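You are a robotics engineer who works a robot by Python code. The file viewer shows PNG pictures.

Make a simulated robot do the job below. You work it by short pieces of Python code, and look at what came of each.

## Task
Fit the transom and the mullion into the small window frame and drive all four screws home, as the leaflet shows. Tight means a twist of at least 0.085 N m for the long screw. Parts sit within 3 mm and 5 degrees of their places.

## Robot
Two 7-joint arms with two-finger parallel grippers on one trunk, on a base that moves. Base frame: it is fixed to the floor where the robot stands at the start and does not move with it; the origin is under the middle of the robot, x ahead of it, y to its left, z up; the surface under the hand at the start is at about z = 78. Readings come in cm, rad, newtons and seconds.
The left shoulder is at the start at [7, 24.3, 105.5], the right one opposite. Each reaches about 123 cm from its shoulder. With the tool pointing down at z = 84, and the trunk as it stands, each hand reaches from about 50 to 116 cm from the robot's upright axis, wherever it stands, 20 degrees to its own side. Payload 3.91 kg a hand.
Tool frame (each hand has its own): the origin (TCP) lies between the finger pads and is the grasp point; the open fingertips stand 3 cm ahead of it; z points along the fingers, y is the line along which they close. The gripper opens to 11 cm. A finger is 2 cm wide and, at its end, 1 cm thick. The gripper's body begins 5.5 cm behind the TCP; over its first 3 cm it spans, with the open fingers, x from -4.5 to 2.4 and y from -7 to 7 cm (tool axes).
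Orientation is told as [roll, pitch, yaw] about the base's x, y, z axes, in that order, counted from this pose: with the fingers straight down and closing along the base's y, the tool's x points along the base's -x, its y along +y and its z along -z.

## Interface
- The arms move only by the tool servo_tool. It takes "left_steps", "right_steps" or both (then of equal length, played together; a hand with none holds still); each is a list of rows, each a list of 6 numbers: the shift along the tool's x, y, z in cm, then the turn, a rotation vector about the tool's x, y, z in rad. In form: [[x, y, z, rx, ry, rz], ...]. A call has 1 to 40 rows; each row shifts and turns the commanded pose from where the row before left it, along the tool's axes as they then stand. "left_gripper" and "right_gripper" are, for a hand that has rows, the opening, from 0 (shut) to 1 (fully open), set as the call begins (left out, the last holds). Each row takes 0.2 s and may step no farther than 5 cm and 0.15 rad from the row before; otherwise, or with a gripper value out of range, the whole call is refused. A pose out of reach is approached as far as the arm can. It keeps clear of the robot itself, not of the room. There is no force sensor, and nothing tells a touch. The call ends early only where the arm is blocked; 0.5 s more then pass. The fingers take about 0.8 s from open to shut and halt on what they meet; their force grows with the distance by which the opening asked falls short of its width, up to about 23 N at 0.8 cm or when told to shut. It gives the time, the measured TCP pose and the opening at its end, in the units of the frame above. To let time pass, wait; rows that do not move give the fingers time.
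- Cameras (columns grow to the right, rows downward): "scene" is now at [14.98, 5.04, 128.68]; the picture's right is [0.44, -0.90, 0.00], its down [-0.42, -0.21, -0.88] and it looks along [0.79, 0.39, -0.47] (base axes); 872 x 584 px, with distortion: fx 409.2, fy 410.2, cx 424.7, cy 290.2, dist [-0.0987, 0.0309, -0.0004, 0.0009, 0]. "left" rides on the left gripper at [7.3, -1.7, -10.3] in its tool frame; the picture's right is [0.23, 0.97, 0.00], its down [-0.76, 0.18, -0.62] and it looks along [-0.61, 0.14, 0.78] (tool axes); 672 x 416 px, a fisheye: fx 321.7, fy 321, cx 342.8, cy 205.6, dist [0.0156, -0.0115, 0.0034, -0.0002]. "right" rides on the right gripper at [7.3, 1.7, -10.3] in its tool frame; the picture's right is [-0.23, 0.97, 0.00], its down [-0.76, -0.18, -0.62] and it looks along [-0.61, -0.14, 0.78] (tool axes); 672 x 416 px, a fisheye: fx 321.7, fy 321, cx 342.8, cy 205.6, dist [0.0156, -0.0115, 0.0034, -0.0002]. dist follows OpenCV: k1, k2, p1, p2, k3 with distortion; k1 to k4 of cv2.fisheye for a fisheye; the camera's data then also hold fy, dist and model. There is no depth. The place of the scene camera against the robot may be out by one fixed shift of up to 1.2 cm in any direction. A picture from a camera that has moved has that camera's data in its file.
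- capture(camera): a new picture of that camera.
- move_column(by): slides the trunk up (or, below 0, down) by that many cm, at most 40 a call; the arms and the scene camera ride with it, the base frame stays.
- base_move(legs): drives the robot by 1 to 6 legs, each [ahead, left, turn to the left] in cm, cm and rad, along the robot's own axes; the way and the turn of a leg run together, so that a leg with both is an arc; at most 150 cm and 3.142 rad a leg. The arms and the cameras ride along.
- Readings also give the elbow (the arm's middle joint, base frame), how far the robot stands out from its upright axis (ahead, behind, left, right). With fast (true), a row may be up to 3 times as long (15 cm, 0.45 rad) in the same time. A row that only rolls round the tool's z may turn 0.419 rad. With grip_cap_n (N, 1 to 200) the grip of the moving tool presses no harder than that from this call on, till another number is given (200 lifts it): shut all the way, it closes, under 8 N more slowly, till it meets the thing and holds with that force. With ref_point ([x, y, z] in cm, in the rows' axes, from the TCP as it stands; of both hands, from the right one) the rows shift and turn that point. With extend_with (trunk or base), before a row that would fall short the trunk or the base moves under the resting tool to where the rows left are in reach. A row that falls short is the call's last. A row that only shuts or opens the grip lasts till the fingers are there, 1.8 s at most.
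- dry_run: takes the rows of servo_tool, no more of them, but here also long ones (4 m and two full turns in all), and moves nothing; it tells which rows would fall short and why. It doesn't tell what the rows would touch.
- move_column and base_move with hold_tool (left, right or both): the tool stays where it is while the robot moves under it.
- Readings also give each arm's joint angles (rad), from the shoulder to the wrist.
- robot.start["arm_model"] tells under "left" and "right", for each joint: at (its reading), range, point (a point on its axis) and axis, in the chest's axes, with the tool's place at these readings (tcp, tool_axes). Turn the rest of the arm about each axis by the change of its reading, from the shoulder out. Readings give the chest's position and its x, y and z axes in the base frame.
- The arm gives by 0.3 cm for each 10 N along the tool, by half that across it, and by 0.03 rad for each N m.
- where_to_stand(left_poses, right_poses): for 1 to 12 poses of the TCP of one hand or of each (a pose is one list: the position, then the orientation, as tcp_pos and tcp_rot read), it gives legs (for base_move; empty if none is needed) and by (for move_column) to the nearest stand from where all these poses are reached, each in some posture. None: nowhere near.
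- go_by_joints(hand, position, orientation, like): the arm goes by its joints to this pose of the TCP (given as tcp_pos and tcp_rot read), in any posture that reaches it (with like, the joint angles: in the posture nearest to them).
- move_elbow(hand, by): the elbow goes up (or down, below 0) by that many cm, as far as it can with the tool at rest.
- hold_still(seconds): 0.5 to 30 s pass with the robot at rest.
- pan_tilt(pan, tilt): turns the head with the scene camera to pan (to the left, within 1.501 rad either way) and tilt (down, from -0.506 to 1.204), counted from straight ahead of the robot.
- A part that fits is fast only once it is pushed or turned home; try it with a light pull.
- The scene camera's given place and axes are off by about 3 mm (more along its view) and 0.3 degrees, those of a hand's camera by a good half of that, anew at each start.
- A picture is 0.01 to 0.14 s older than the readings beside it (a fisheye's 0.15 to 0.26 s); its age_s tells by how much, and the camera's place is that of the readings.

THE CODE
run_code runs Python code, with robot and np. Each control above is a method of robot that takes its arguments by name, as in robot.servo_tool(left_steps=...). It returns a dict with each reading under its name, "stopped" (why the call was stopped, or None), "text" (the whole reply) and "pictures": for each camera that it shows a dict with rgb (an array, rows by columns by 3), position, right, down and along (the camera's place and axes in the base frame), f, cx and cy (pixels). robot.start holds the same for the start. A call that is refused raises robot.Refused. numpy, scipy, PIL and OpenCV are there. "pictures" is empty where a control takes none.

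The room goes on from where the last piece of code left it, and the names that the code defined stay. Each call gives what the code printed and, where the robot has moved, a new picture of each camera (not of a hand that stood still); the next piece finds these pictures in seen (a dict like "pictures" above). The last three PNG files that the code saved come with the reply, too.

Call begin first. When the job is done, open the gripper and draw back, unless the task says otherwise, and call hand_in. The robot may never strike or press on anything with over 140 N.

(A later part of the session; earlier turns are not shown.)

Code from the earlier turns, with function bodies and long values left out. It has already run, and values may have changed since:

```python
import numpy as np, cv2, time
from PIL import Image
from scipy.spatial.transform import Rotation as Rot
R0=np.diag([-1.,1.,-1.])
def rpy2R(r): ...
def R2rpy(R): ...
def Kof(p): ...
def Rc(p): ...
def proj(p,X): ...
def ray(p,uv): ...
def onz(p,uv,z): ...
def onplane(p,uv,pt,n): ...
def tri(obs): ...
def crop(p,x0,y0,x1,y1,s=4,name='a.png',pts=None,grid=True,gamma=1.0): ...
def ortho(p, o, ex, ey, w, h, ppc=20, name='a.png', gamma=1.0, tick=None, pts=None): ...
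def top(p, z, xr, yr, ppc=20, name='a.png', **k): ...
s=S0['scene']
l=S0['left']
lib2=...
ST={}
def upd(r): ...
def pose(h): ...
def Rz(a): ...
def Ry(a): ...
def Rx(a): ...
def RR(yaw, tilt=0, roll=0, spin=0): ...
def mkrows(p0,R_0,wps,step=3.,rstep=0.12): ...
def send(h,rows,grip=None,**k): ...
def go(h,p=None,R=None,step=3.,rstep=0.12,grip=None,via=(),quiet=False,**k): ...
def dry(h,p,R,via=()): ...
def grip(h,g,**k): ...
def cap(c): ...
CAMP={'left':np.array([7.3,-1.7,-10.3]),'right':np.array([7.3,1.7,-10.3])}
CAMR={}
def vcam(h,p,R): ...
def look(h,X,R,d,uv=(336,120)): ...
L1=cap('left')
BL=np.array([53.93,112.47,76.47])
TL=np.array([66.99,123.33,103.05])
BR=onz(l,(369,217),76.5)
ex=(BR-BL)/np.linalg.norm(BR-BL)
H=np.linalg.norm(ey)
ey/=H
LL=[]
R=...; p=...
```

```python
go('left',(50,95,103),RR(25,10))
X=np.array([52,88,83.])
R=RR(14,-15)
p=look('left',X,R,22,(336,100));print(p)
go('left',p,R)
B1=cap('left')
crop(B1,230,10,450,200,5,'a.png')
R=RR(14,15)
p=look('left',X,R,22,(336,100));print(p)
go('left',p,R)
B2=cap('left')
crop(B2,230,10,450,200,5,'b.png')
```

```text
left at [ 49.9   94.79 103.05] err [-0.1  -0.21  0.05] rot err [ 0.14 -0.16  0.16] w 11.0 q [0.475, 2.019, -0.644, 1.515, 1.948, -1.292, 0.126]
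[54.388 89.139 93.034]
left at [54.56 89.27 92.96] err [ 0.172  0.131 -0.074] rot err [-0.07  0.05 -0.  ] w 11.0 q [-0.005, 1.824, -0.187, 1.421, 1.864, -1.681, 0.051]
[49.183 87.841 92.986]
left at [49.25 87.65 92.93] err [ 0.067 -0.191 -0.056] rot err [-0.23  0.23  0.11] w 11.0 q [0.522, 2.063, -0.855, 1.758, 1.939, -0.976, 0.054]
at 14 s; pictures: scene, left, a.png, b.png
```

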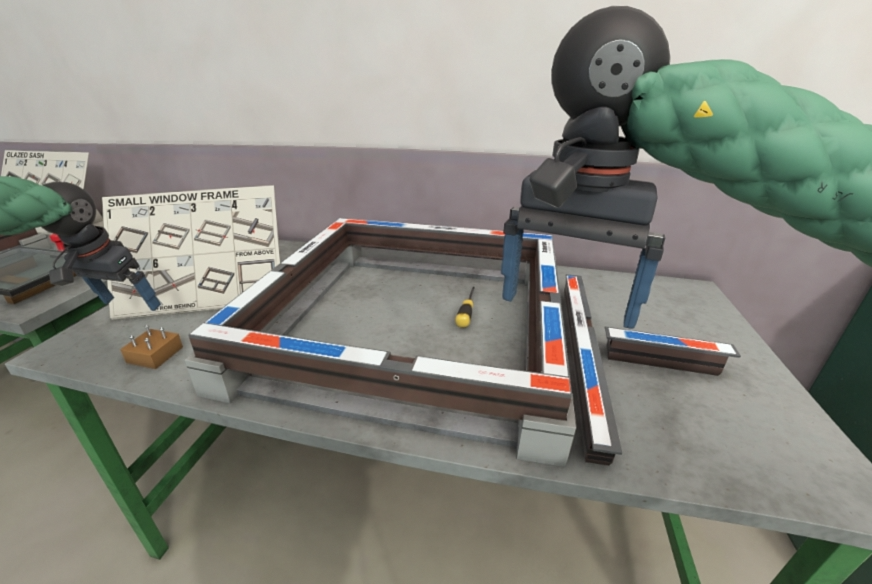

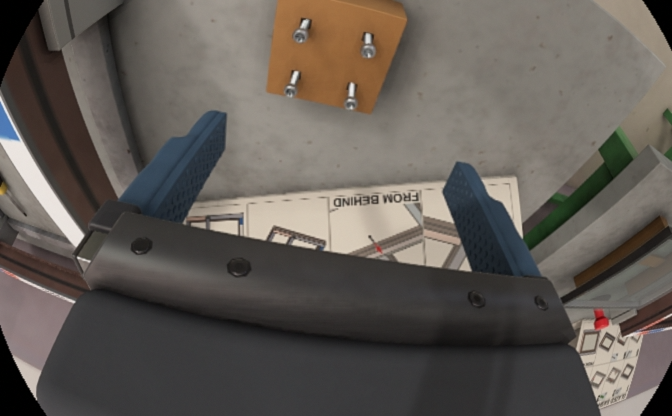

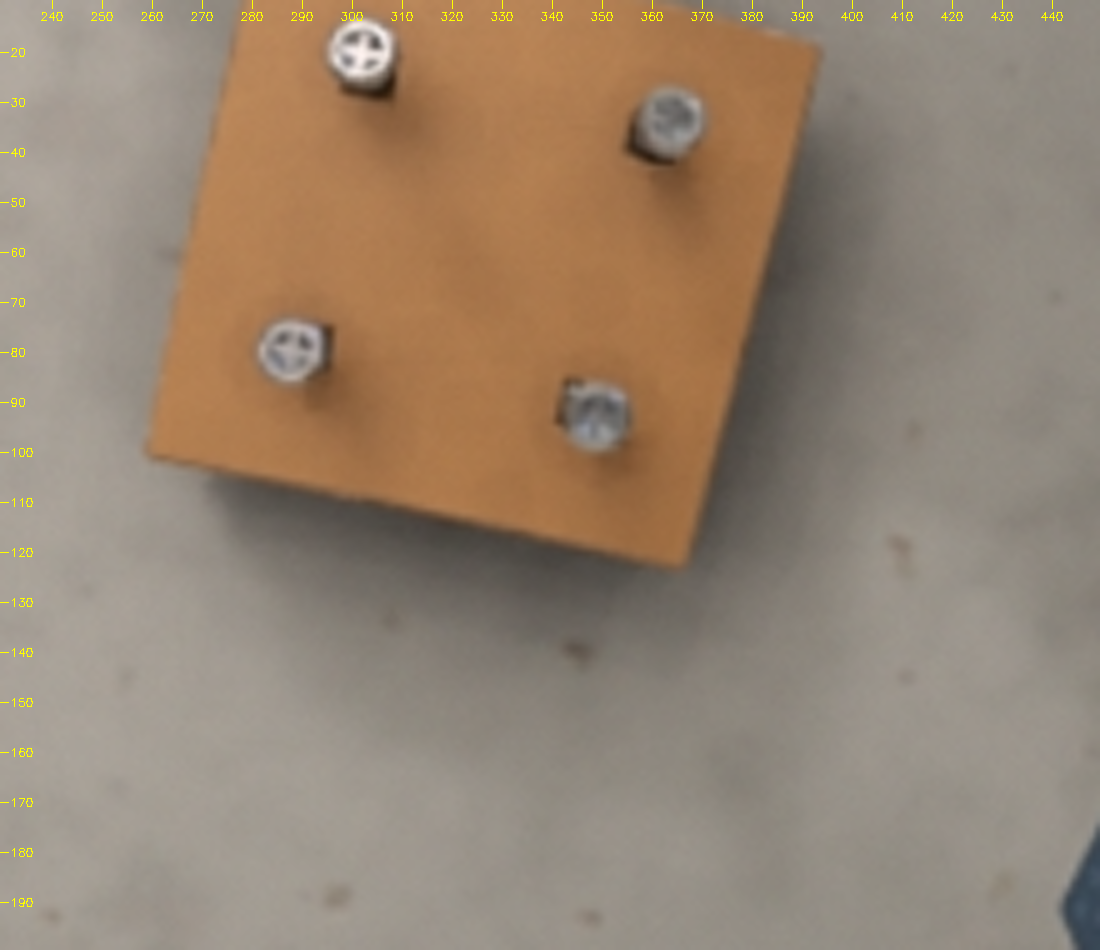

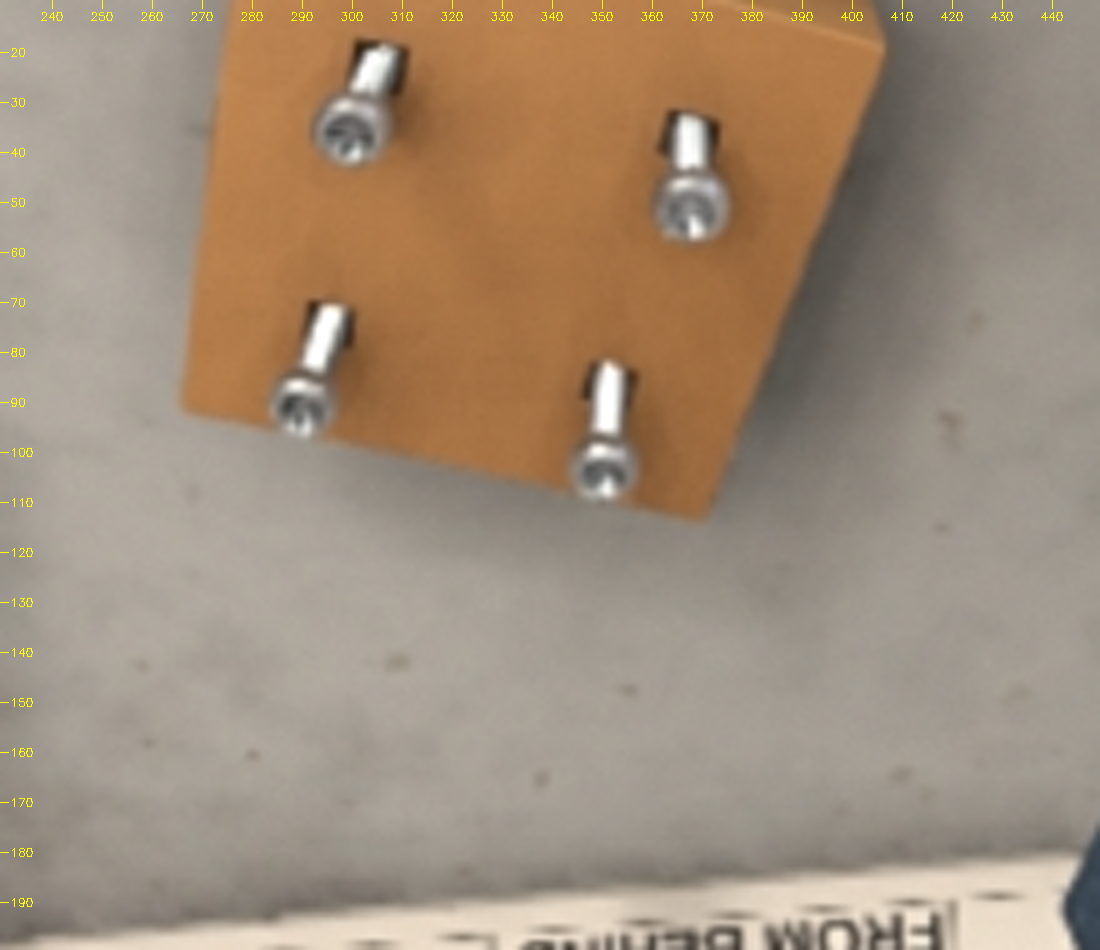

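```python
h1=[(302,19.7),(364,33.3),(288,79.3),(349,93)];h2=[(299.8,37),(367.6,52),(289.8,91.7),(350.3,104.8)]
SC=[]
for a,b in zip(h1,h2):
    X,e=tri([(B1,a),(B2,b)]);SC.append(X);print(X,e)
for a,b in [((259,100.5),(266,91.5)),((366.5,123),(371,113.5)),((394,19),(406.5,19))]:
    print('block',tri([(B1,a),(B2,b)]))
for a,b in [((410,119),(419.5,95)),((345,140),(309,142)),((297,189),(280,160.5))]:
    print('table?',tri([(B1,a),(B2,b)]))
go('left',(45,85,110),RR(14,0))
R=RR(14,-15)
for X in [(75,5,84),(95,8,84)]:
    p=look('right',X,R,36,(336,100));print(p);dry('right',p,R)
```

```text
[48.364 83.971 84.08 ] [array([2.2, 0.4]), array([-2.5, -0.4])]
[47.439 87.789 84.073] [array([1.8, 0.3]), array([-2. , -0.5])]
[52.214 84.843 83.997] [array([2.1, 0.4]), array([-2.1, -0.3])]
[51.344 88.724 83.935] [array([1.8, 0.3]), array([-1.7, -0.4])]
block (array([54.609, 83.373, 81.659]), [array([2.1, 0.4]), array([-2. , -0.2])])
block (array([52.795, 91.111, 81.572]), [array([1.6, 0.3]), array([-1.5, -0.4])])
block (array([45.121, 89.224, 81.887]), [array([0.9, 0.2]), array([-1. , -0.3])])
table? (array([51.048, 94.831, 78.351]), [array([0.8, 0.1]), array([-0.8, -0.3])])
table? (array([54.076, 88.438, 85.737]), [array([-16.5,  -6.4]), array([15.1,  6.3])])
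table? (array([59.146, 87.484, 83.334]), [array([-11.9,  -4.2]), array([10.6,  3.6])])
left at [ 45.06  85.07 110.03] err [0.06 0.07 0.03] rot err [ 0.51 -0.4  -0.13] w 11.0 q [0.452, 2.206, -0.614, 1.691, 2.115, -1.431, -0.002]
[ 76.254   7.159 107.83 ]
every row is in reach
[ 96.254  10.159 107.83 ]
every row is in reach
at 16 s; pictures: scene, left
```

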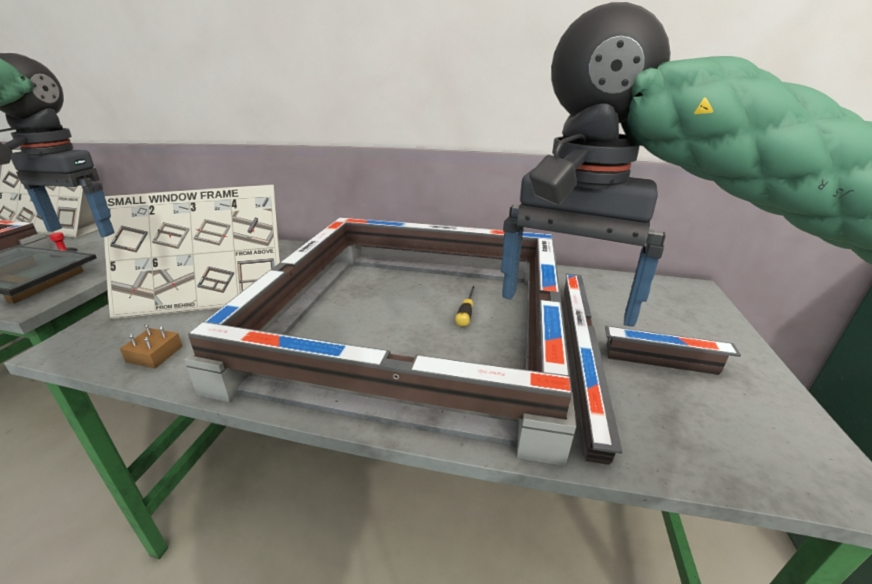

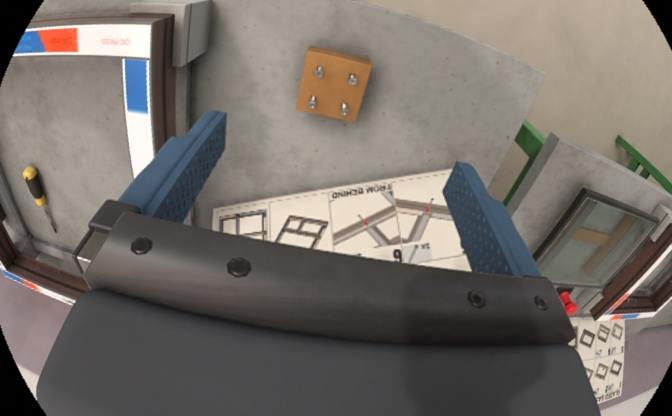

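```python
V={}
R=RR(14,-15)
for i,X in enumerate([(70,2,84),(92,5,84),(108,12,84)]):
    p=look('right',X,R,36,(336,100))
    go('right',p,R)
    V[i]=cap('right')
    Image.fromarray(cv2.resize(V[i]['rgb'][:300],None,fx=2,fy=2,interpolation=cv2.INTER_CUBIC)).save('abc'[i]+'.png')
```

```text
right at [ 71.16   4.06 108.03] err [-0.094 -0.099  0.2  ] rot err [ 0.4  -0.01 -0.07] w 10.97 q [1.878, 0.389, -1.573, 1.625, -1.056, 1.792, -2.101]
right at [ 93.36   7.42 107.69] err [ 0.106  0.261 -0.14 ] rot err [-0.11 -0.02  0.12] w 10.97 q [1.862, 0.063, -1.705, 0.833, -1.145, 1.899, -2.588]
right at [ 98.46   9.55 107.62] err [-10.794  -4.609  -0.21 ] rot err [-0.33  0.4  -0.13] w 10.97 q [1.89, -0.192, -2.136, 0.361, -0.815, 1.915, -2.876]
at 23 s; pictures: scene, right, a.png, b.png, c.png
```

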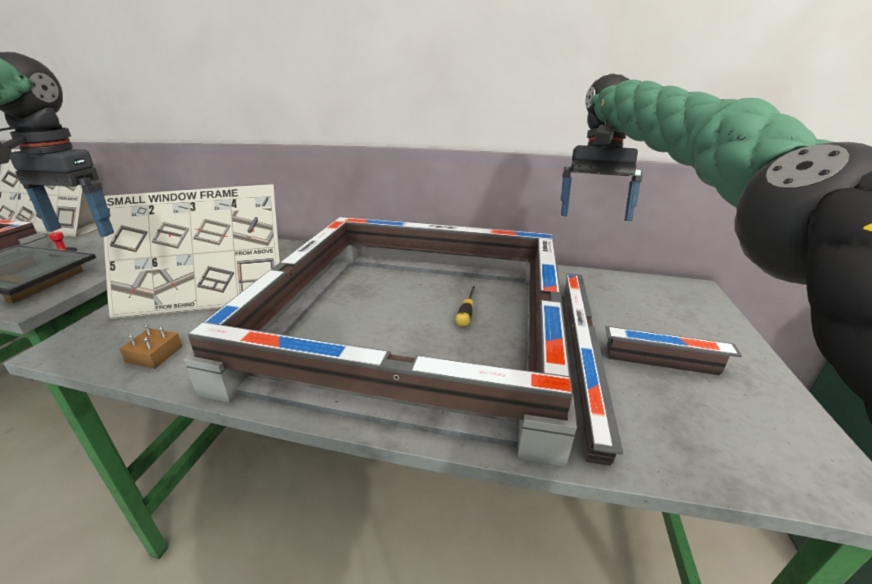

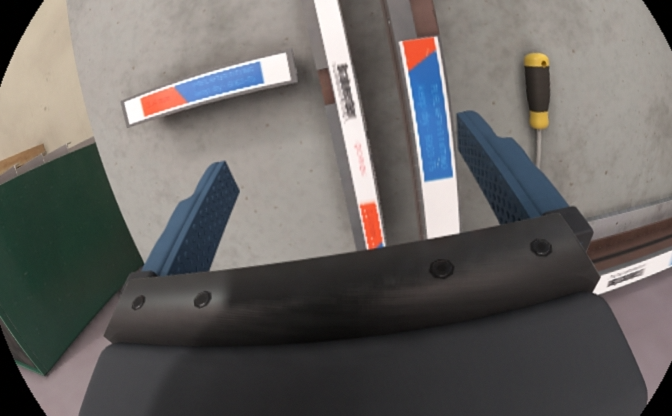

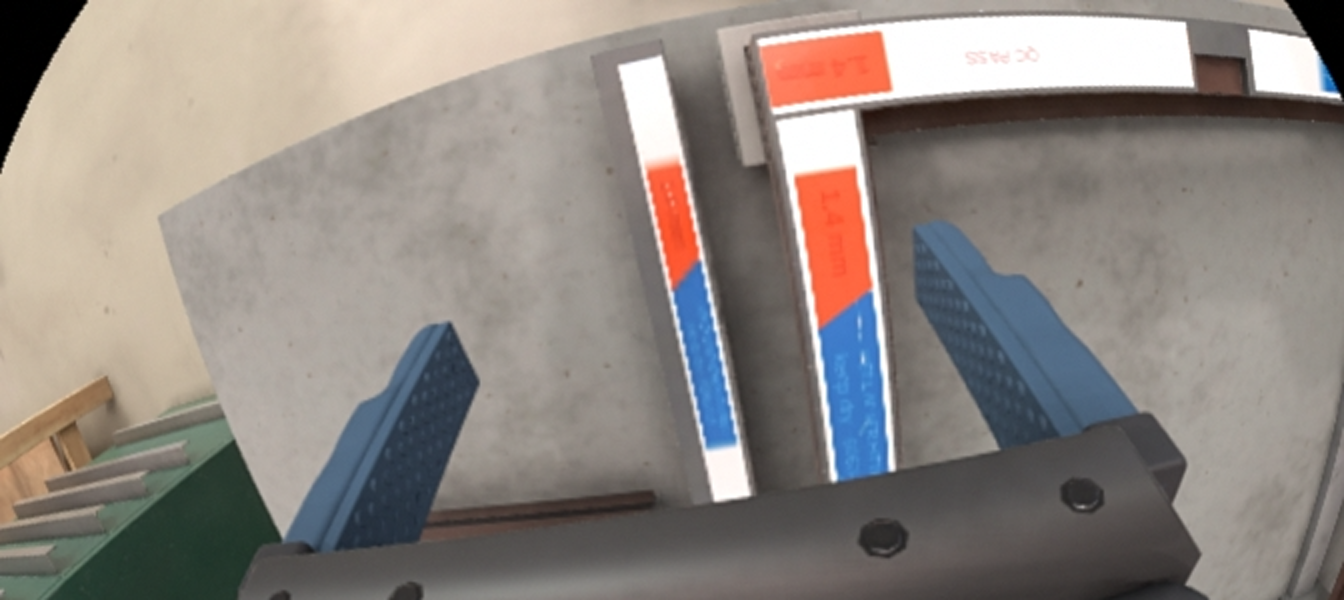

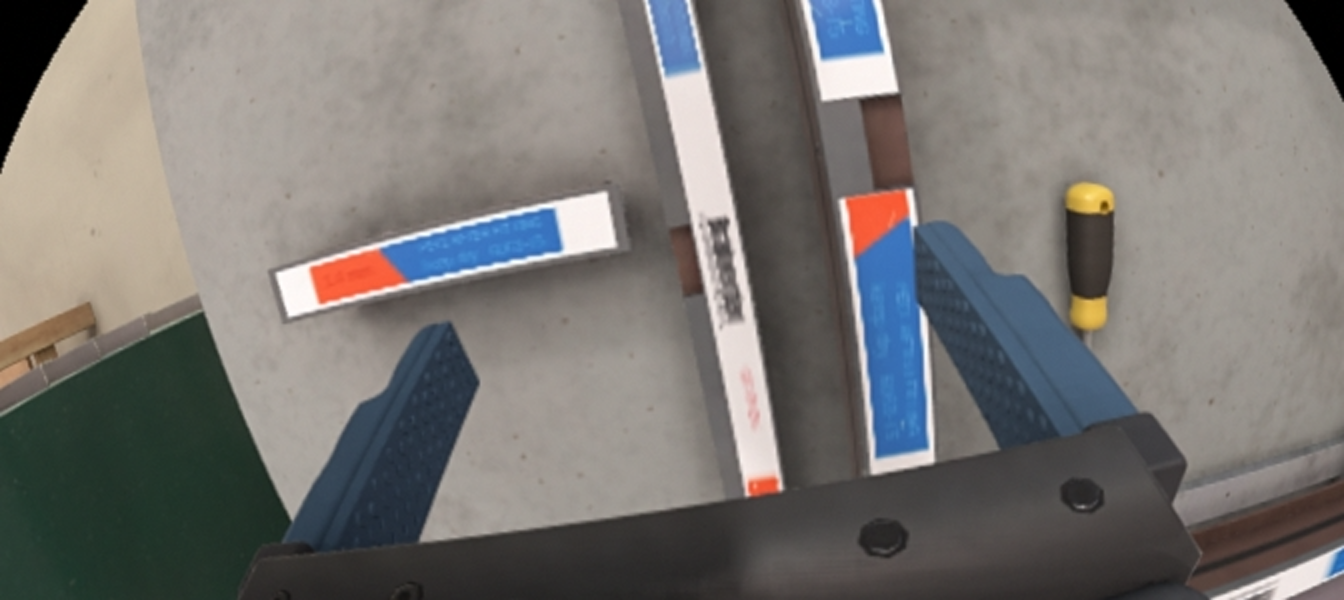

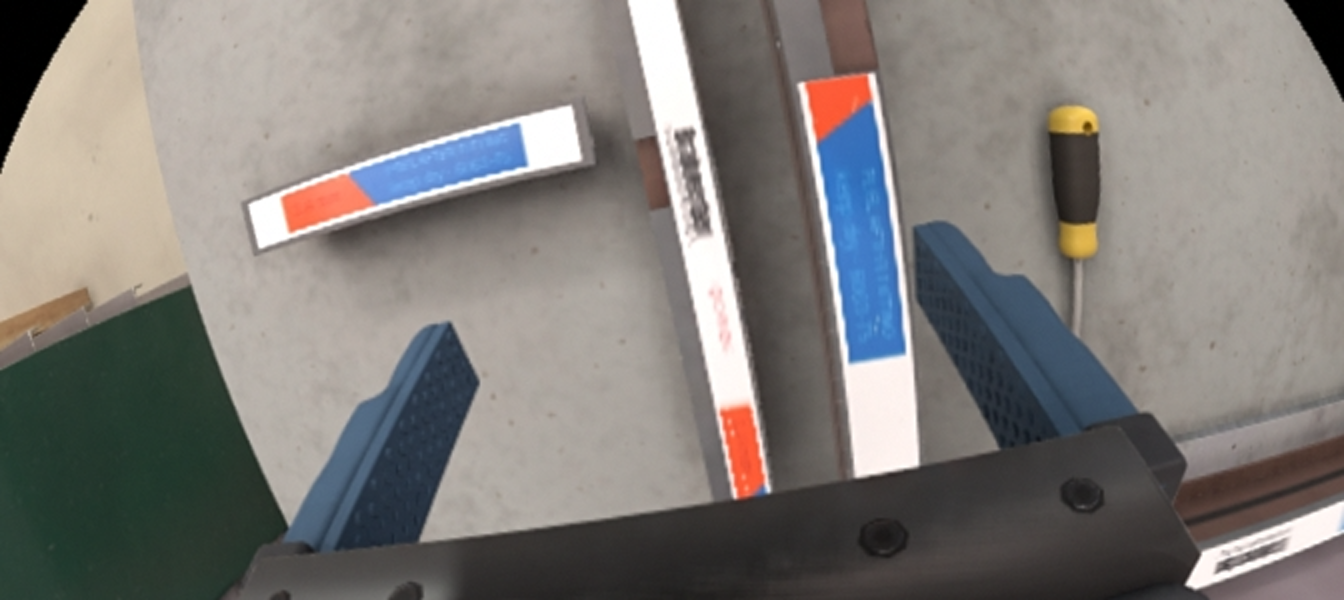

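```python
def cap(c):
    r=robot.capture(camera=c);upd(r);P=r['pictures'][c]
    if c!='scene': P['tcp'],P['R']=pose(c);P['q']=list(ST[c+'_joint angles']);P['w']=ST[c+'_grip_width']
    P['chest']=np.array(ST['chest position']);P['chax']=np.array(ST['chest axes']);P['base']=list(ST['robot x, y, heading'])
    return P
def fk(h,q=None,chest=None,ax=None):
    m=robot.start['arm_model'][h]
    q=ST[h+'_joint angles'] if q is None else q
    p=np.array(m['tcp']);R=np.array(m['tool_axes']).T
    for i in range(6,-1,-1):
        a=np.array(m['axis'][i]);a=a/np.linalg.norm(a);Q=Rot.from_rotvec(a*(q[i]-m['at'][i])).as_matrix();o=np.array(m['point'][i])
        p=o+Q@(p-o);R=Q@R
    C=np.array(ST['chest axes'] if ax is None else ax).T
    return np.array(ST['chest position'] if chest is None else chest)+C@p,C@R
for i in range(3):
    P=cap('right');print(P['tcp'],P['position'],P['R'].T@(P['position']-P['tcp']),np.degrees(Rot.from_matrix((Rc(P)@P['R']).T@CAMR['right']).as_rotvec()),fk('right')[0],ST['chest position'],ST['robot x, y, heading'])
    upd(robot.hold_still(seconds=0.5))
print(tri([(V[1],(820/2,100/2)),(s,(541,300.5))]))
print(tri([(V[1],(840/2,199/2)),(V[2],(798/2,81/2)),(s,(557.5,291.5))]))
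print(tri([(V[1],(913/2,189/2)),(V[2],(876/2,72/2)),(s,(540,290))]))
print('mull',tri([(V[1],(270/2,270/2)),(V[2],(243/2,203/2)),(s,(740,355))]))
print('mull',tri([(V[1],(617/2,182/2)),(V[2],(583/2,96/2)),(s,(606,337))]))
print('trans',tri([(V[0],(592/2,57/2)),(s,(621.5,452))]))
```

```text
[ 98.46   9.55 107.62] [ 93.92  10.11 119.62] [  7.321   1.586 -10.431] [ 0.221  0.124 -0.056] [ 97.698   9.143 108.484] [0.72, 0.68, 105.5] [0.13, 0.06, -0.0]
[ 98.47   9.47 107.79] [ 93.96  10.18 119.61] [  7.21    1.725 -10.276] [0.153 0.049 0.026] [ 97.767   9.105 108.613] [0.69, 0.69, 105.51] [0.13, 0.06, -0.0]
[ 98.42   9.49 107.74] [ 93.89  10.24 119.66] [  7.255   1.741 -10.368] [-0.038  0.041  0.083] [ 97.668   9.217 108.587] [0.69, 0.71, 105.51] [0.13, 0.06, -0.0]
(array([86.412, 13.575, 89.783]), [array([16.3,  0.3]), array([7.5, 2.4])])
(array([90.855, 12.945, 90.396]), [array([-2.1, -1.5]), array([-0.4,  1.2]), array([-1.1, -0.5])])
(array([90.102, 16.342, 90.335]), [array([-1.9, -1.4]), array([-1.2,  1. ]), array([-1.3, -0.7])])
mull (array([ 95.743, -23.083,  82.738]), [array([ 0.3, -0.2]), array([ 1.2, -0.3]), array([ 1.2, -0.5])])
mull (array([91.046,  1.785, 82.49 ]), [array([-0.3, -0.6]), array([0.5, 0.5]), array([ 0.1, -0.1])])
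trans (array([61.496, -2.855, 82.657]), [array([-0.1,  0. ]), array([-0.1, -0. ])])
at 25 s; pictures: scene
```

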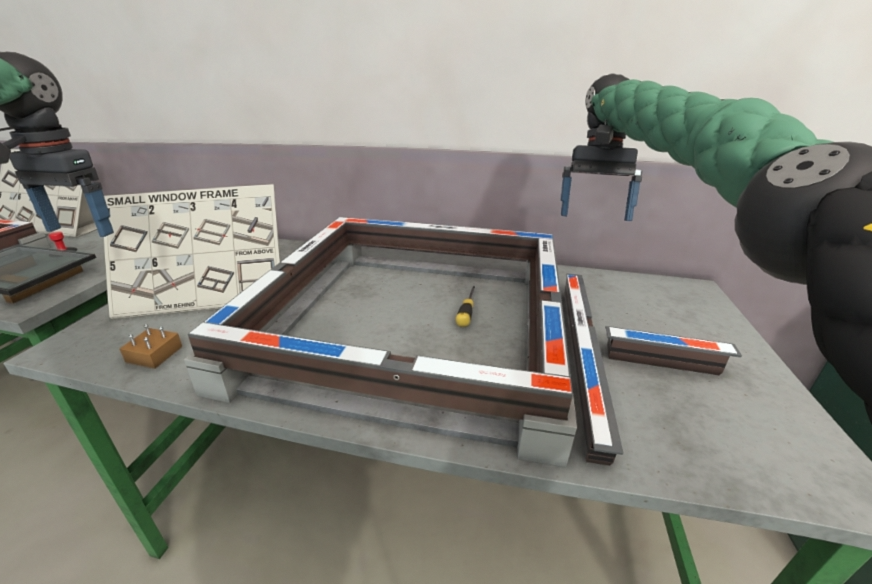

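```python
YAW=13.9
EX=Rz(np.radians(YAW))@[1,0,0];EY=Rz(np.radians(YAW))@[0,1,0];EZ=np.array([0,0,1.])
O=np.array([63.0,5.8,0])
def W(a,b,z): return O+a*EX+b*EY+z*EZ
def F(X): X=np.array(X)-O;return np.array([X@EX,X@EY,X@EZ])
def ftop(p,z,xr,yr,ppc=20,name='a.png',**k): return ortho(p,W(0,0,z),EY,EX,(yr[1],yr[0]),(xr[1],xr[0]),ppc,name,**k)
go('right',(70,15,108),RR(14,0))
R=RR(14,-15);X=W(2,25,90)
p=look('right',X,R,22,(336,100));print(p)
go('right',p,R);V[3]=cap('right')
ftop(V[3],90,(-5,10),(12,38),45,'a.png',gamma=0.7)
R=RR(14,55);X=W(0,25.5,88)
p=look('right',X,R,21,(336,100));print(p,F(p))
go('right',p,R,via=[(W(-8,25,102),RR(14,30))]);V[4]=cap('right')
ortho(V[4],W(0,0,0),EY,EZ,(35,15),(93,80),60,'b.png',gamma=0.7)
```

```text
right at [ 69.7   14.71 107.97] err [-0.3  -0.29 -0.03] rot err [ 0.11 -0.44  0.04] w 10.97 q [2.302, 0.162, -2.051, 1.651, -0.85, 1.253, -2.194]
[61.476 31.64  99.93 ]
right at [61.5  31.73 99.97] err [0.024 0.09  0.04 ] rot err [0.17 0.23 0.09] w 10.97 q [2.152, -0.126, -1.972, 1.466, -0.668, 1.347, -2.101]
[49.57  29.091 93.687] [-7.441 25.835 93.687]
right at [49.52 29.23 93.71] err [-0.05   0.139  0.023] rot err [ 0.2  -0.13  0.04] w 10.97 q [2.122, -0.148, -1.883, 2.157, -2.183, 1.454, -0.906]
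at 34 s; pictures: scene, right, a.png, b.png
```

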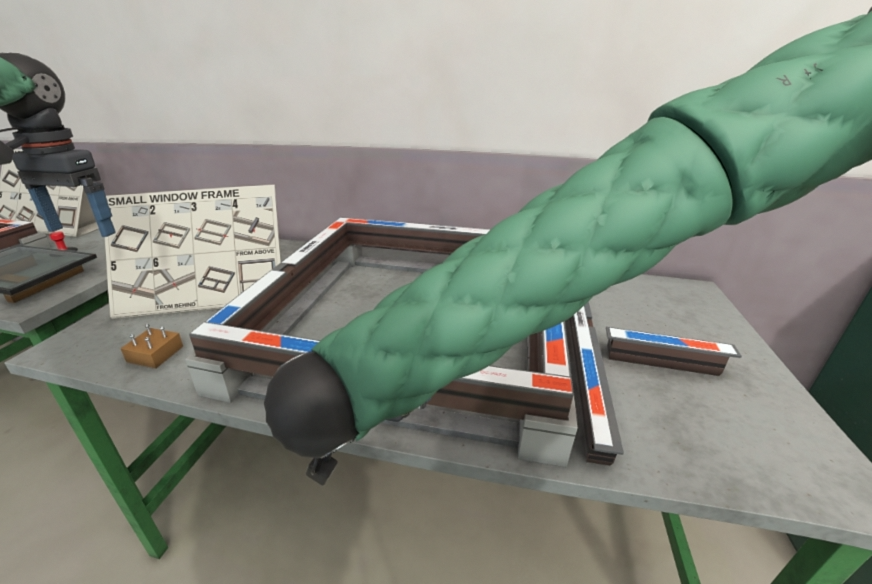

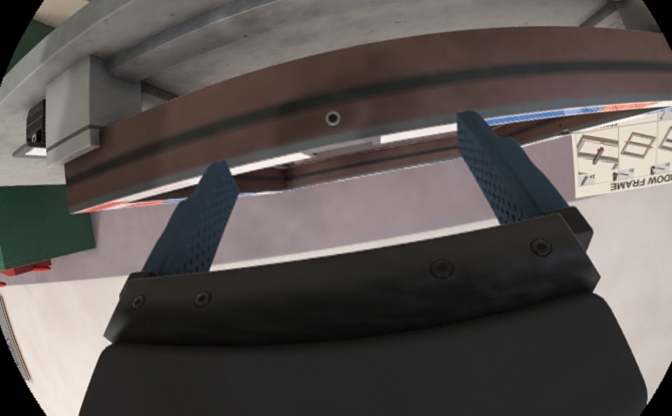

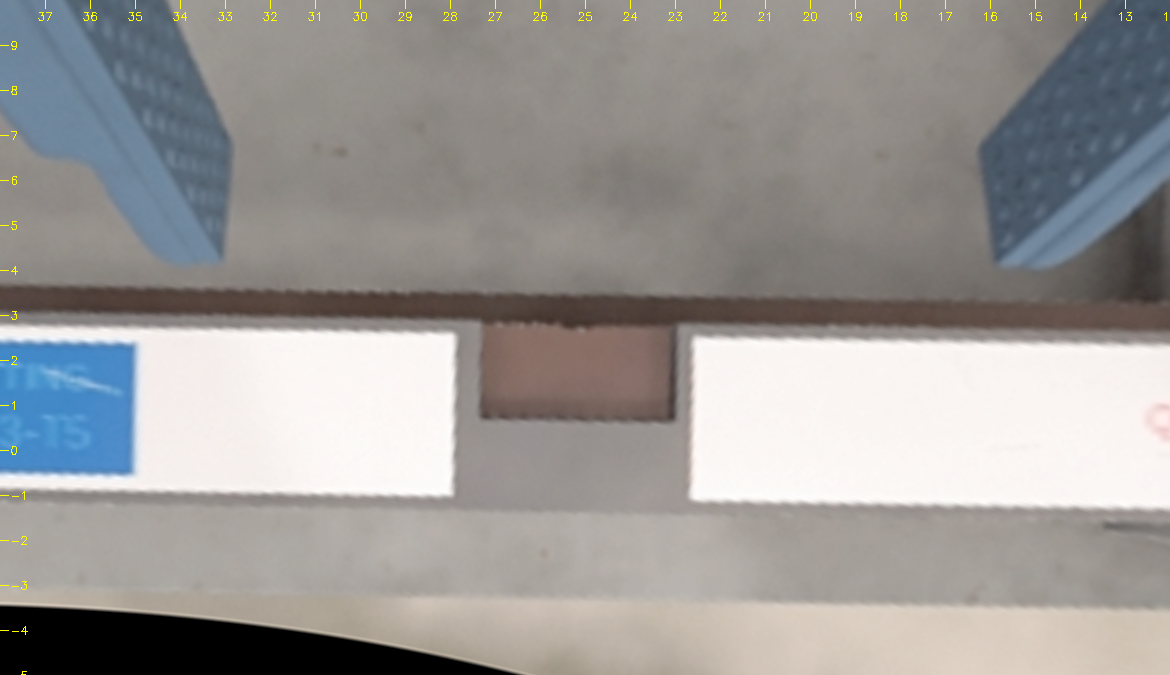

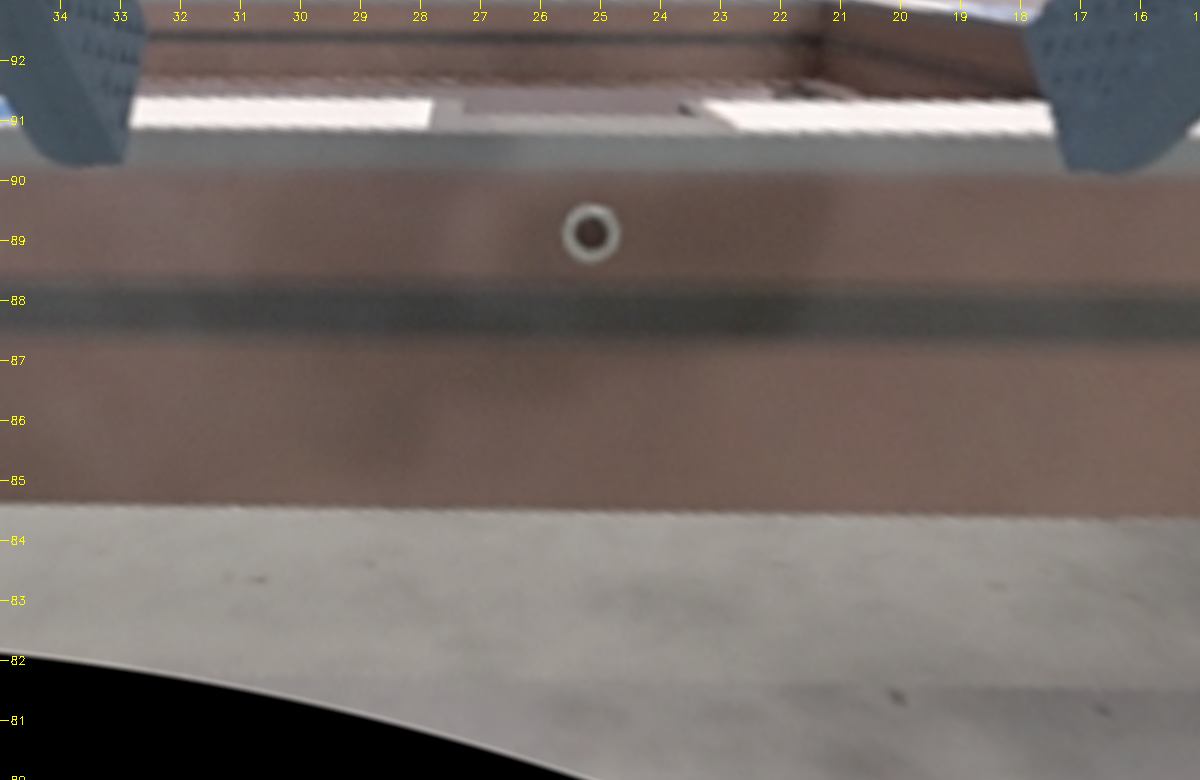

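```python
lib3=r'''
def boxpts(x,y,z,st=1.0):
    g=[np.linspace(a,b,max(2,int(np.ceil((b-a)/st))+1)) for a,b in(x,y,z)]
    P=np.array(np.meshgrid(*g,indexing='ij')).reshape(3,-1).T
    m=np.zeros(len(P),bool)
    for i,(a,b) in enumerate((x,y,z)): m|=(abs(P[:,i]-a)<1e-6)|(abs(P[:,i]-b)<1e-6)
    return P[m]
def handpts(h,w):
    sg=1 if h=='right' else -1
    parts={}
    f=[]
    for s_ in(1,-1):
        a=boxpts((-1,1),(w/2,w/2+1),(0,3),.5);b=boxpts((-1.1,1.1),(w/2,w/2+1.7),(-5.5,0),.8)
        f+= [a*[1,s_,1],b*[1,s_,1]]
    parts['finger']=(np.vstack(f),0)
    parts['body']=(np.vstack([boxpts((-4.5,2.4),(-7,7),(-8.5,-5.5),1.2),boxpts((-4.5,4),(-6,6),(-13.5,-8.5),1.5)]),0)
    parts['cam']=(np.array([[8.2,1.7*sg,-11.5]]),3.3)
    parts['wrist']=(np.array([[0,0,-19.],[0,0,-15.]]),6.5)
    return parts
ENV={}
def sdbox(P,b):
    lo=np.array([b[0],b[2],b[4]]);hi=np.array([b[1],b[3],b[5]])
    d=np.maximum(lo-P,P-hi);return np.linalg.norm(np.maximum(d,0),axis=1)+np.minimum(d.max(1),0)
def envd(Pw,skip=()):
    Pf=np.c_[(Pw-O)@EX,(Pw-O)@EY,Pw[:,2]];out={}
    for k,b in ENV.items():
        if k in skip: continue
        out[k]=sdbox(Pf,b).min()
    if 'leaflet' not in skip:
        o,a,b=LEAF;n=np.cross(a,b)
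        out['leaflet']=sdbox(np.c_[(Pw-o)@a,(Pw-o)@b,(Pw-o)@n],(-0.5,45.5,-1,32,0,1)).min()
    return out
def clear(h,p,R,w=None,skip=()):
    w=ST[h+'_grip_width'] if w is None else w
    res=[]
    for n,(P,r) in handpts(h,w).items():
        d=envd(P@R.T+p,skip);k=min(d,key=d.get);res.append((round(float(d[k]-r),1),n,k))
    return sorted(res)
def pathclear(h,p,R,via=(),w=None,skip=(),start=None):
    p0,R_0=pose(h) if start is None else start;best=(99,)
    for row in mkrows(p0,R_0,list(via)+[(p,R)],2,0.1):
        p0=p0+R_0@np.array(row[:3]);R_0=R_0@Rot.from_rotvec(row[3:]).as_matrix()
        best=min(best,clear(h,p0,R_0,w,skip)[0])
    return best
def sgo(h,p,R,via=(),margin=2.0,skip=(),**k):
    c=pathclear(h,p,R,via,skip=skip)
    if c[0]<margin: raise RuntimeError('clearance %s'%(c,))
    return go(h,p,R,via=via,**k)
def capavg(h,n=3):
    Ps=[]
    for i in range(n):
        upd(robot.hold_still(seconds=0.5));Ps.append(cap(h))
    P=dict(Ps[-1])
    P['rgb']=np.mean([q['rgb'] for q in Ps],0).round().astype(np.uint8)
    for k in('position','right','down','along'): P[k]=np.mean([q[k] for q in Ps],0)
    if h!='scene':
        P['tcp']=np.mean([q['tcp'] for q in Ps],0);P['R']=Rot.from_matrix([q['R'] for q in Ps]).mean().as_matrix()
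    P['h']=h
    return P
'''
open('lib3.py','w').write(lib3);exec(lib3)
LEAF=(TL,ex,ey)
ENV.update(table=(-8,80,-45,112,70,78.3),near=(-1.3,4.3,0,62.5,84,90.6),far=(58,65,0,62.5,84,90.6),rj=(-1.3,65,0,5.5,84,90.6),lj=(-1.3,65,57,62.5,84,90.6),
 b1=(-3,6,-2,7,78,86),b2=(-3,6,56,64.5,78,86),tr=(-4,56,-9,-4,78,82.7),mu=(25,31,-37,-10,78,82.7),sb=(2,11,76,86,78,84.2))
CAL=[]
go('right',W(-5,15,104),RR(14,20))
for yaw,tilt,X,d in [(14,20,W(3,3,90),24),(14,-15,W(3,3,90),24),(60,0,W(3,3,90),24),(104,10,W(3,0,90),24),(104,10,W(25,0,90),24),(104,-20,W(25,0,90),24),(14,0,W(25,0,90),22)]:
    R=RR(yaw,tilt);p=look('right',X,R,d,(336,110))
    sgo('right',p,R);CAL.append(capavg('right',2))
def sheet(L,name='a.png',nc=2):
    ims=[q['rgb'][:280] for q in L]
    while len(ims)%nc: ims.append(ims[0]*0)
    Image.fromarray(np.vstack([np.hstack(ims[i:i+nc]) for i in range(0,len(ims),nc)])).save(name)
sheet(CAL)
```

```text
right at [ 54.65  18.99 104.07] err [ 0.107 -0.17   0.07 ] rot err [ 0.25 -0.11 -0.06] w 10.97 q [2.091, 0.211, -1.682, 2.059, -1.48, 1.339, -1.534]
right at [ 59.9    8.98 100.72] err [ 0.007  0.047 -0.046] rot err [ 0.15 -0.14  0.02] w 10.97 q [2.04, 0.408, -1.756, 2.131, -1.559, 1.309, -1.658]
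right at [ 66.87  10.81 101.89] err [0.062 0.153 0.053] rot err [0.12 0.22 0.22] w 10.97 q [1.92, 0.298, -1.709, 1.691, -1.011, 1.611, -2.035]
right at [ 63.64   8.65 102.01] err [-0.23  -0.088  0.094] rot err [-0.26  0.02 -0.07] w 10.97 q [1.894, 0.389, -1.62, 1.901, -1.272, 1.543, -2.684]
right at [ 64.72   6.21 101.71] err [-1.22   3.097  0.194] rot err [ -5.48   0.58 -24.36] w 10.97 q [1.454, 0.38, -1.122, 1.925, -1.534, 1.902, -3.002]
right at [ 64.96   6.24 101.75] err [-22.336  -2.159   0.234] rot err [ -5.6    0.82 -24.79] w 10.97 q [1.456, 0.38, -1.122, 1.922, -1.534, 1.904, -2.997]
right at [ 64.91   6.17 101.73] err [-20.885  -8.246   0.101] rot err [ 24.63   1.52 -24.67] w 10.97 q [1.456, 0.38, -1.124, 1.922, -1.536, 1.904, -2.998]
right at [86.53 12.25 99.91] err [-0.056  0.005 -0.147] rot err [0.11 0.5  0.09] w 10.97 q [1.635, 0.187, -1.395, 1.292, -1.559, 1.763, -2.276]
at 54 s; pictures: scene, right, a.png
```

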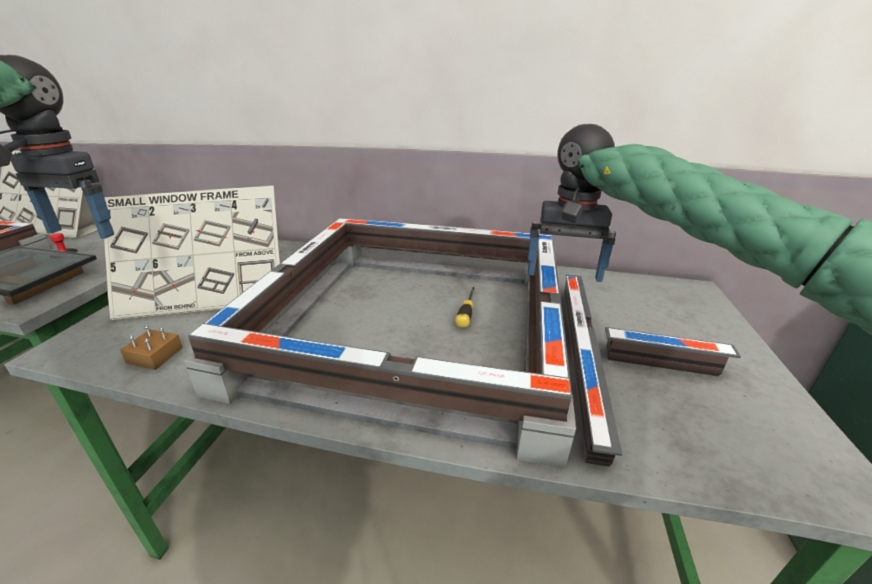

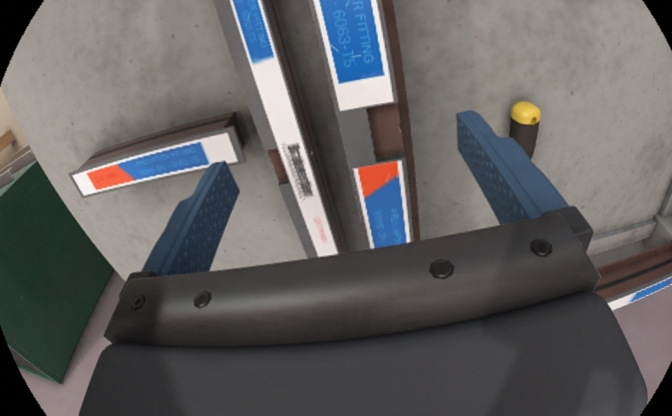

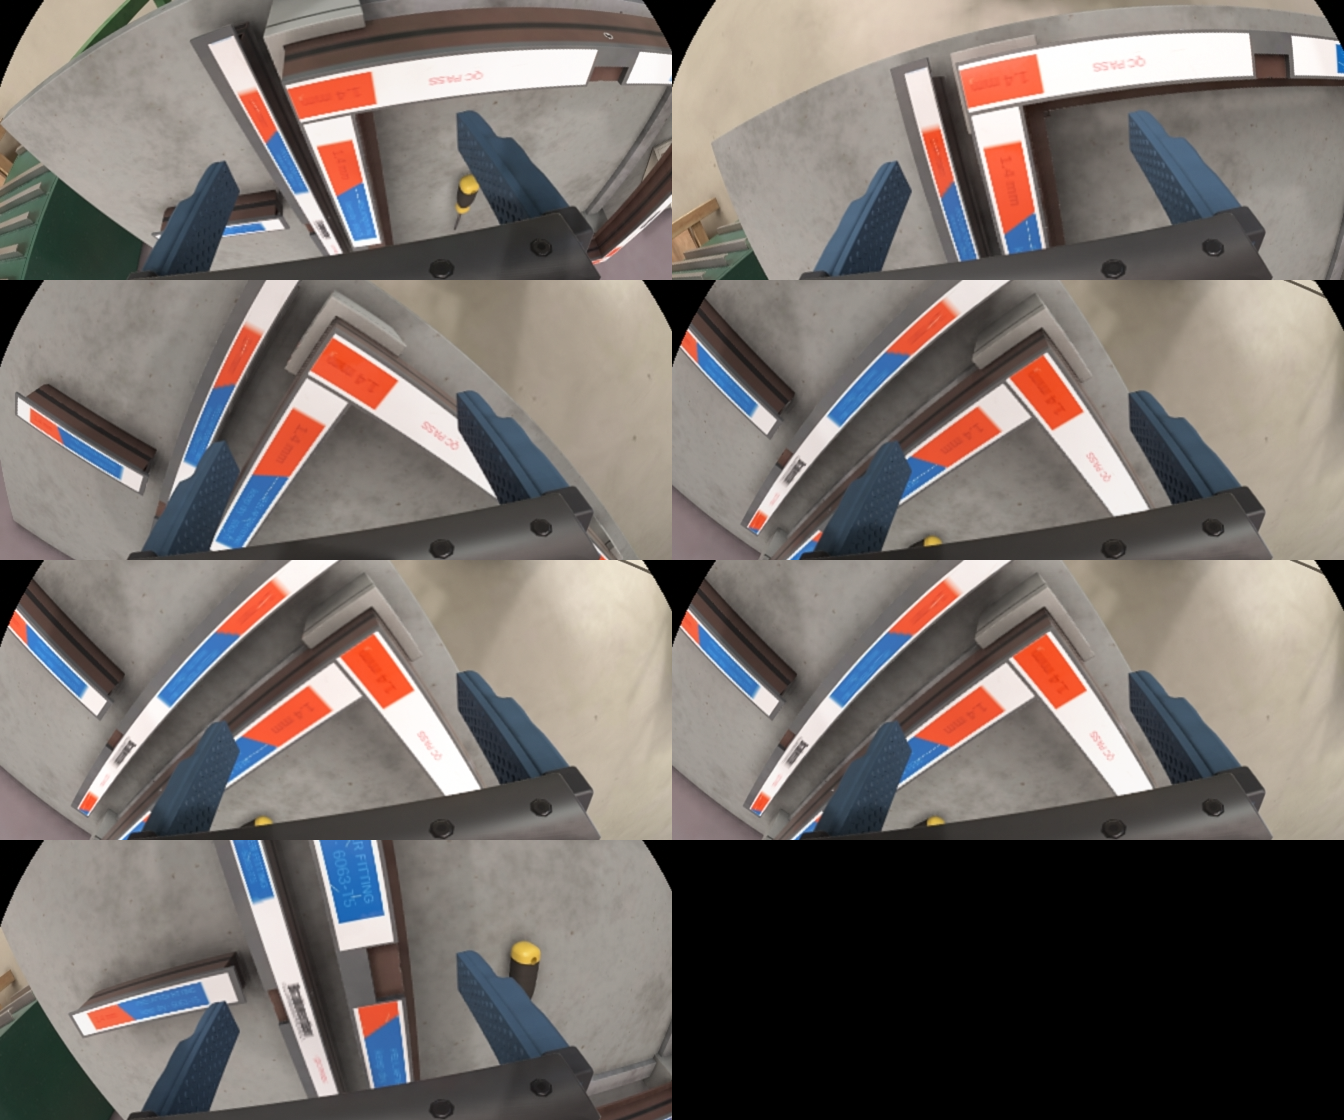

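```python
def sgo(h,p,R,via=(),margin=2.0,skip=(),**k):
    c=pathclear(h,p,R,via,skip=skip)
    if c[0]<margin: raise RuntimeError('clearance %s'%(c,))
    r=go(h,p,R,via=via,**k)
    p1,R1=pose(h)
    if np.linalg.norm(p1-p)>1.0 or Rot.from_matrix(R1@R.T).magnitude()>0.05: print(r['text']);raise RuntimeError('fell short')
    return r
CAL=CAL[:4]+CAL[6:]
n0=len(CAL)
for yaw,tilt,X,d in [(14,0,W(27,-12,83),26),(-76,0,W(25,-3,88),26),(-76,25,W(25,2,90),23),(-120,10,W(25,2,90),25),(-76,10,W(3,2,90),25),(-130,10,W(3,2,90),25),(-30,15,W(45,2,90),25),(14,0,W(40,19,80),28)]:
    R=RR(yaw,tilt);p=look('right',X,R,d,(336,110))
    sgo('right',p,R);CAL.append(capavg('right',2))
sheet(CAL[n0:])
```

```text
right at [89.85  1.13 96.9 ] err [-0.088 -0.004  0.124] rot err [-0.29 -0.01 -0.19] w 10.97 q [1.604, 0.335, -1.41, 1.332, -1.587, 1.742, -2.386]
right at [ 88.44  11.01 101.73] err [-0.045 -0.037 -0.046] rot err [ 0.08 -0.1   0.03] w 10.97 q [1.656, 0.182, -1.391, 1.234, -1.559, 1.775, -0.756]
right at [86.29 19.28 99.73] err [0.151 0.06  0.157] rot err [ 0.07 -0.2   0.01] w 10.97 q [1.855, -0.059, -1.775, 1.11, -1.506, 1.829, -0.714]
right at [ 89.66  16.45 102.19] err [ 0.182 -0.157 -0.18 ] rot err [ 0.09  0.21 -0.19] w 10.97 q [1.848, 0.0, -1.737, 0.988, -1.262, 1.754, -0.077]
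right at [ 65.29  12.62 102.38] err [-0.09   0.231  0.01 ] rot err [-0.3  -0.08 -0.03] w 10.97 q [1.923, 0.255, -1.651, 1.789, -1.295, 1.676, -0.307]
right at [ 68.68  10.79 102.45] err [ 0.102 -0.022  0.08 ] rot err [ 0.18 -0.37  0.03] w 10.97 q [1.951, 0.276, -1.724, 1.691, -1.141, 1.63, 0.497]
right at [102.31  21.75 101.79] err [-0.11  -0.024 -0.2  ] rot err [-0.03  0.4  -0.02] w 10.97 q [1.778, -0.279, -1.735, 0.422, -1.529, 1.569, -1.929]
right at [97.71 28.94 98.27] err [ 3.335 -5.438  2.635] rot err [ -0.9   -6.37 -18.3 ] w 10.97 q [1.71, -0.333, -1.573, 0.431, -1.573, 1.606, -2.304]
clock: 78.5
left_tcp_pos: [44.8, 84.97, 110.23]
left_tcp_rot: [0.008, -0.005, 0.242]
left_grip_width: 11.0
left_joint angles: [0.456, 2.21, -0.618, 1.702, 2.115, -1.428, 0.002]
left_elbow: [-3.74, 68.73, 134.63]
right_tcp_pos: [97.71, 28.94, 98.27]
right_tcp_rot: [-0.025, -0.109, -0.074]
right_grip_width: 10.97
right_joint angles: [1.71, -0.333, -1.573, 0.431, -1.573, 1.606, -2.304]
right_elbow: [56.53, -3.08, 112.9]
right hand out of reach, approached as far as the arm can: row 5 (row 5: joint 2 at its end (1 is at the shoulder); short by 2.2 cm and 0.105 rad)
right joints allow a turn about the tool's z of: [5.236, -0.524]
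trunk travel left (down, up): [-50.0, 44.0]
robot x, y, heading: [0.13, 0.06, -0.0]
stands out: [101.8, 27.0, 92.1, 32.2]
chest position: [0.87, 0.71, 105.67]
chest axes: [[1.0, -0.0001, -0.0077], [0.0001, 1.0, -0.0069], [0.0077, 0.0069, 0.9999]]
head pan, tilt: [0.457, 0.482]
Traceback (most recent call last):
  File "code13", line 13, in <module>
    sgo('right',p,R);CAL.append(capavg('right',2))
    ~~~^^^^^^^^^^^^^
  File "code13", line 7, in sgo
    if np.linalg.norm(p1-p)>1.0 or Rot.from_matrix(R1@R.T).magnitude()>0.05: print(r['text']);raise RuntimeError('fell short')
                                                                                              ^^^^^^^^^^^^^^^^^^^^^^^^^^^^^^^^
RuntimeError: fell short
at 78 s; pictures: scene, right
```

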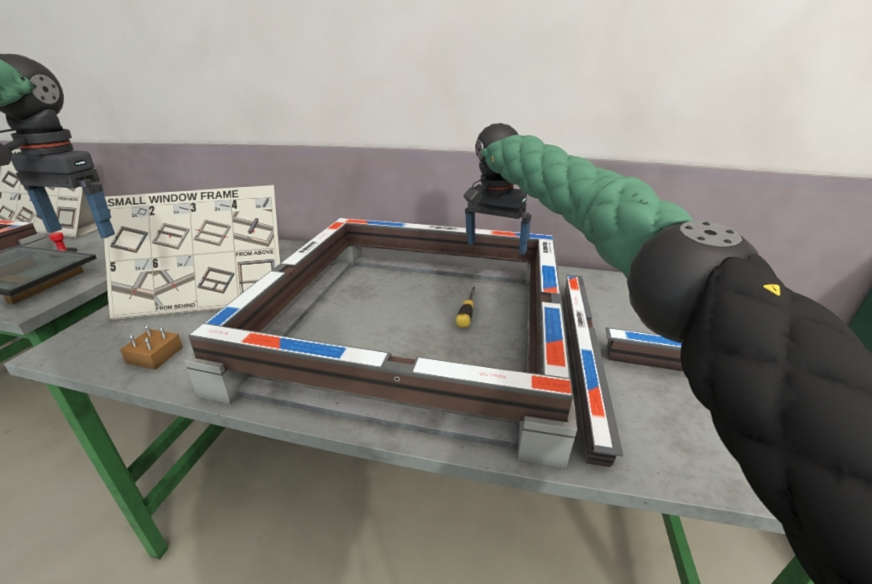

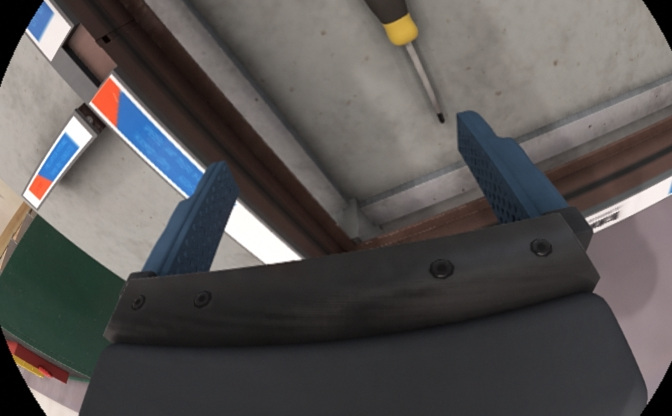

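```python
CAL.append(capavg('right',2));sheet(CAL[n0:],'a.png')
sgo('right',W(0,-15,108),RR(14,0),via=[(W(25,5,106),RR(0,0))])
CALL=[]
for yaw,tilt,X,d in [(14,20,W(2,59,90),24),(14,-12,W(2,59,90),24),(-50,5,W(2,59,90),24),(70,10,W(2,59,90),24),(120,10,W(2,57,90),24),(104,20,W(25,59,90),23),(14,0,W(25,59,90),23),(-50,10,W(25,59,90),24),(14,10,W(2,33,90),24)]:
    R=RR(yaw,tilt);p=look('left',X,R,d,(336,110))
    try: sgo('left',p,R)
    except RuntimeError as e: print(e)
    CALL.append(capavg('left',2))
sheet(CALL,'b.png')
```

```text
right at [ 66.36  -8.61 107.88] err [-0.243  0.151 -0.12 ] rot err [ 0.08 -0.33 -0.25] w 10.97 q [1.815, 0.681, -1.435, 1.96, -1.293, 1.756, -2.063]
left at [ 45.47  62.42 100.75] err [ 0.055 -0.063 -0.014] rot err [-0.09  0.16  0.02] w 11.0 q [0.559, 2.285, -0.686, 2.286, 1.848, -0.89, 0.539]
left at [ 51.95  64.25 101.92] err [ 0.196  0.187 -0.098] rot err [-0.16 -0.3   0.08] w 11.0 q [0.127, 2.157, -0.288, 1.95, 2.168, -1.44, 0.398]
left at [ 49.06  65.55 101.89] err [-0.31  -0.068  0.081] rot err [ 0.25  0.36 -0.03] w 11.0 q [0.548, 2.03, -0.536, 2.049, 1.991, -1.381, -0.667]
left at [ 49.39  60.47 101.56] err [0.061 0.119 0.013] rot err [ 0.24 -0.27 -0.07] w 11.0 q [0.229, 2.316, -0.398, 2.196, 1.953, -1.093, 1.557]
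left at [ 52.72  58.39 101.58] err [-0.057 -0.061  0.033] rot err [-0.03  0.11  0.17] w 11.0 q [0.037, 2.34, -0.246, 2.105, 2.077, -1.197, 2.407]
left at [ 73.97  64.43 100.  ] err [ 0.027  0.08  -0.015] rot err [-0.1  -0.08  0.14] w 11.0 q [-0.496, 2.328, 0.161, 1.637, 1.925, -1.306, 2.107]
left at [ 72.06  69.19 101.14] err [0.09  0.062 0.089] rot err [-0.08  0.1   0.09] w 11.0 q [-0.473, 2.021, 0.37, 1.55, 1.972, -1.436, 0.384]
left at [ 71.07  71.9  101.67] err [ 0.029 -0.025  0.123] rot err [-0.03 -0.1  -0.12] w 11.0 q [-0.478, 1.868, 0.499, 1.527, 1.955, -1.45, -0.784]
left at [ 53.58  37.67 101.41] err [ 0.025 -0.046 -0.137] rot err [-0.08  0.07 -0.09] w 11.0 q [-0.265, 1.963, 0.471, 2.358, 1.799, -1.354, 1.175]
at 117 s; pictures: scene, right, left, a.png, b.png
```

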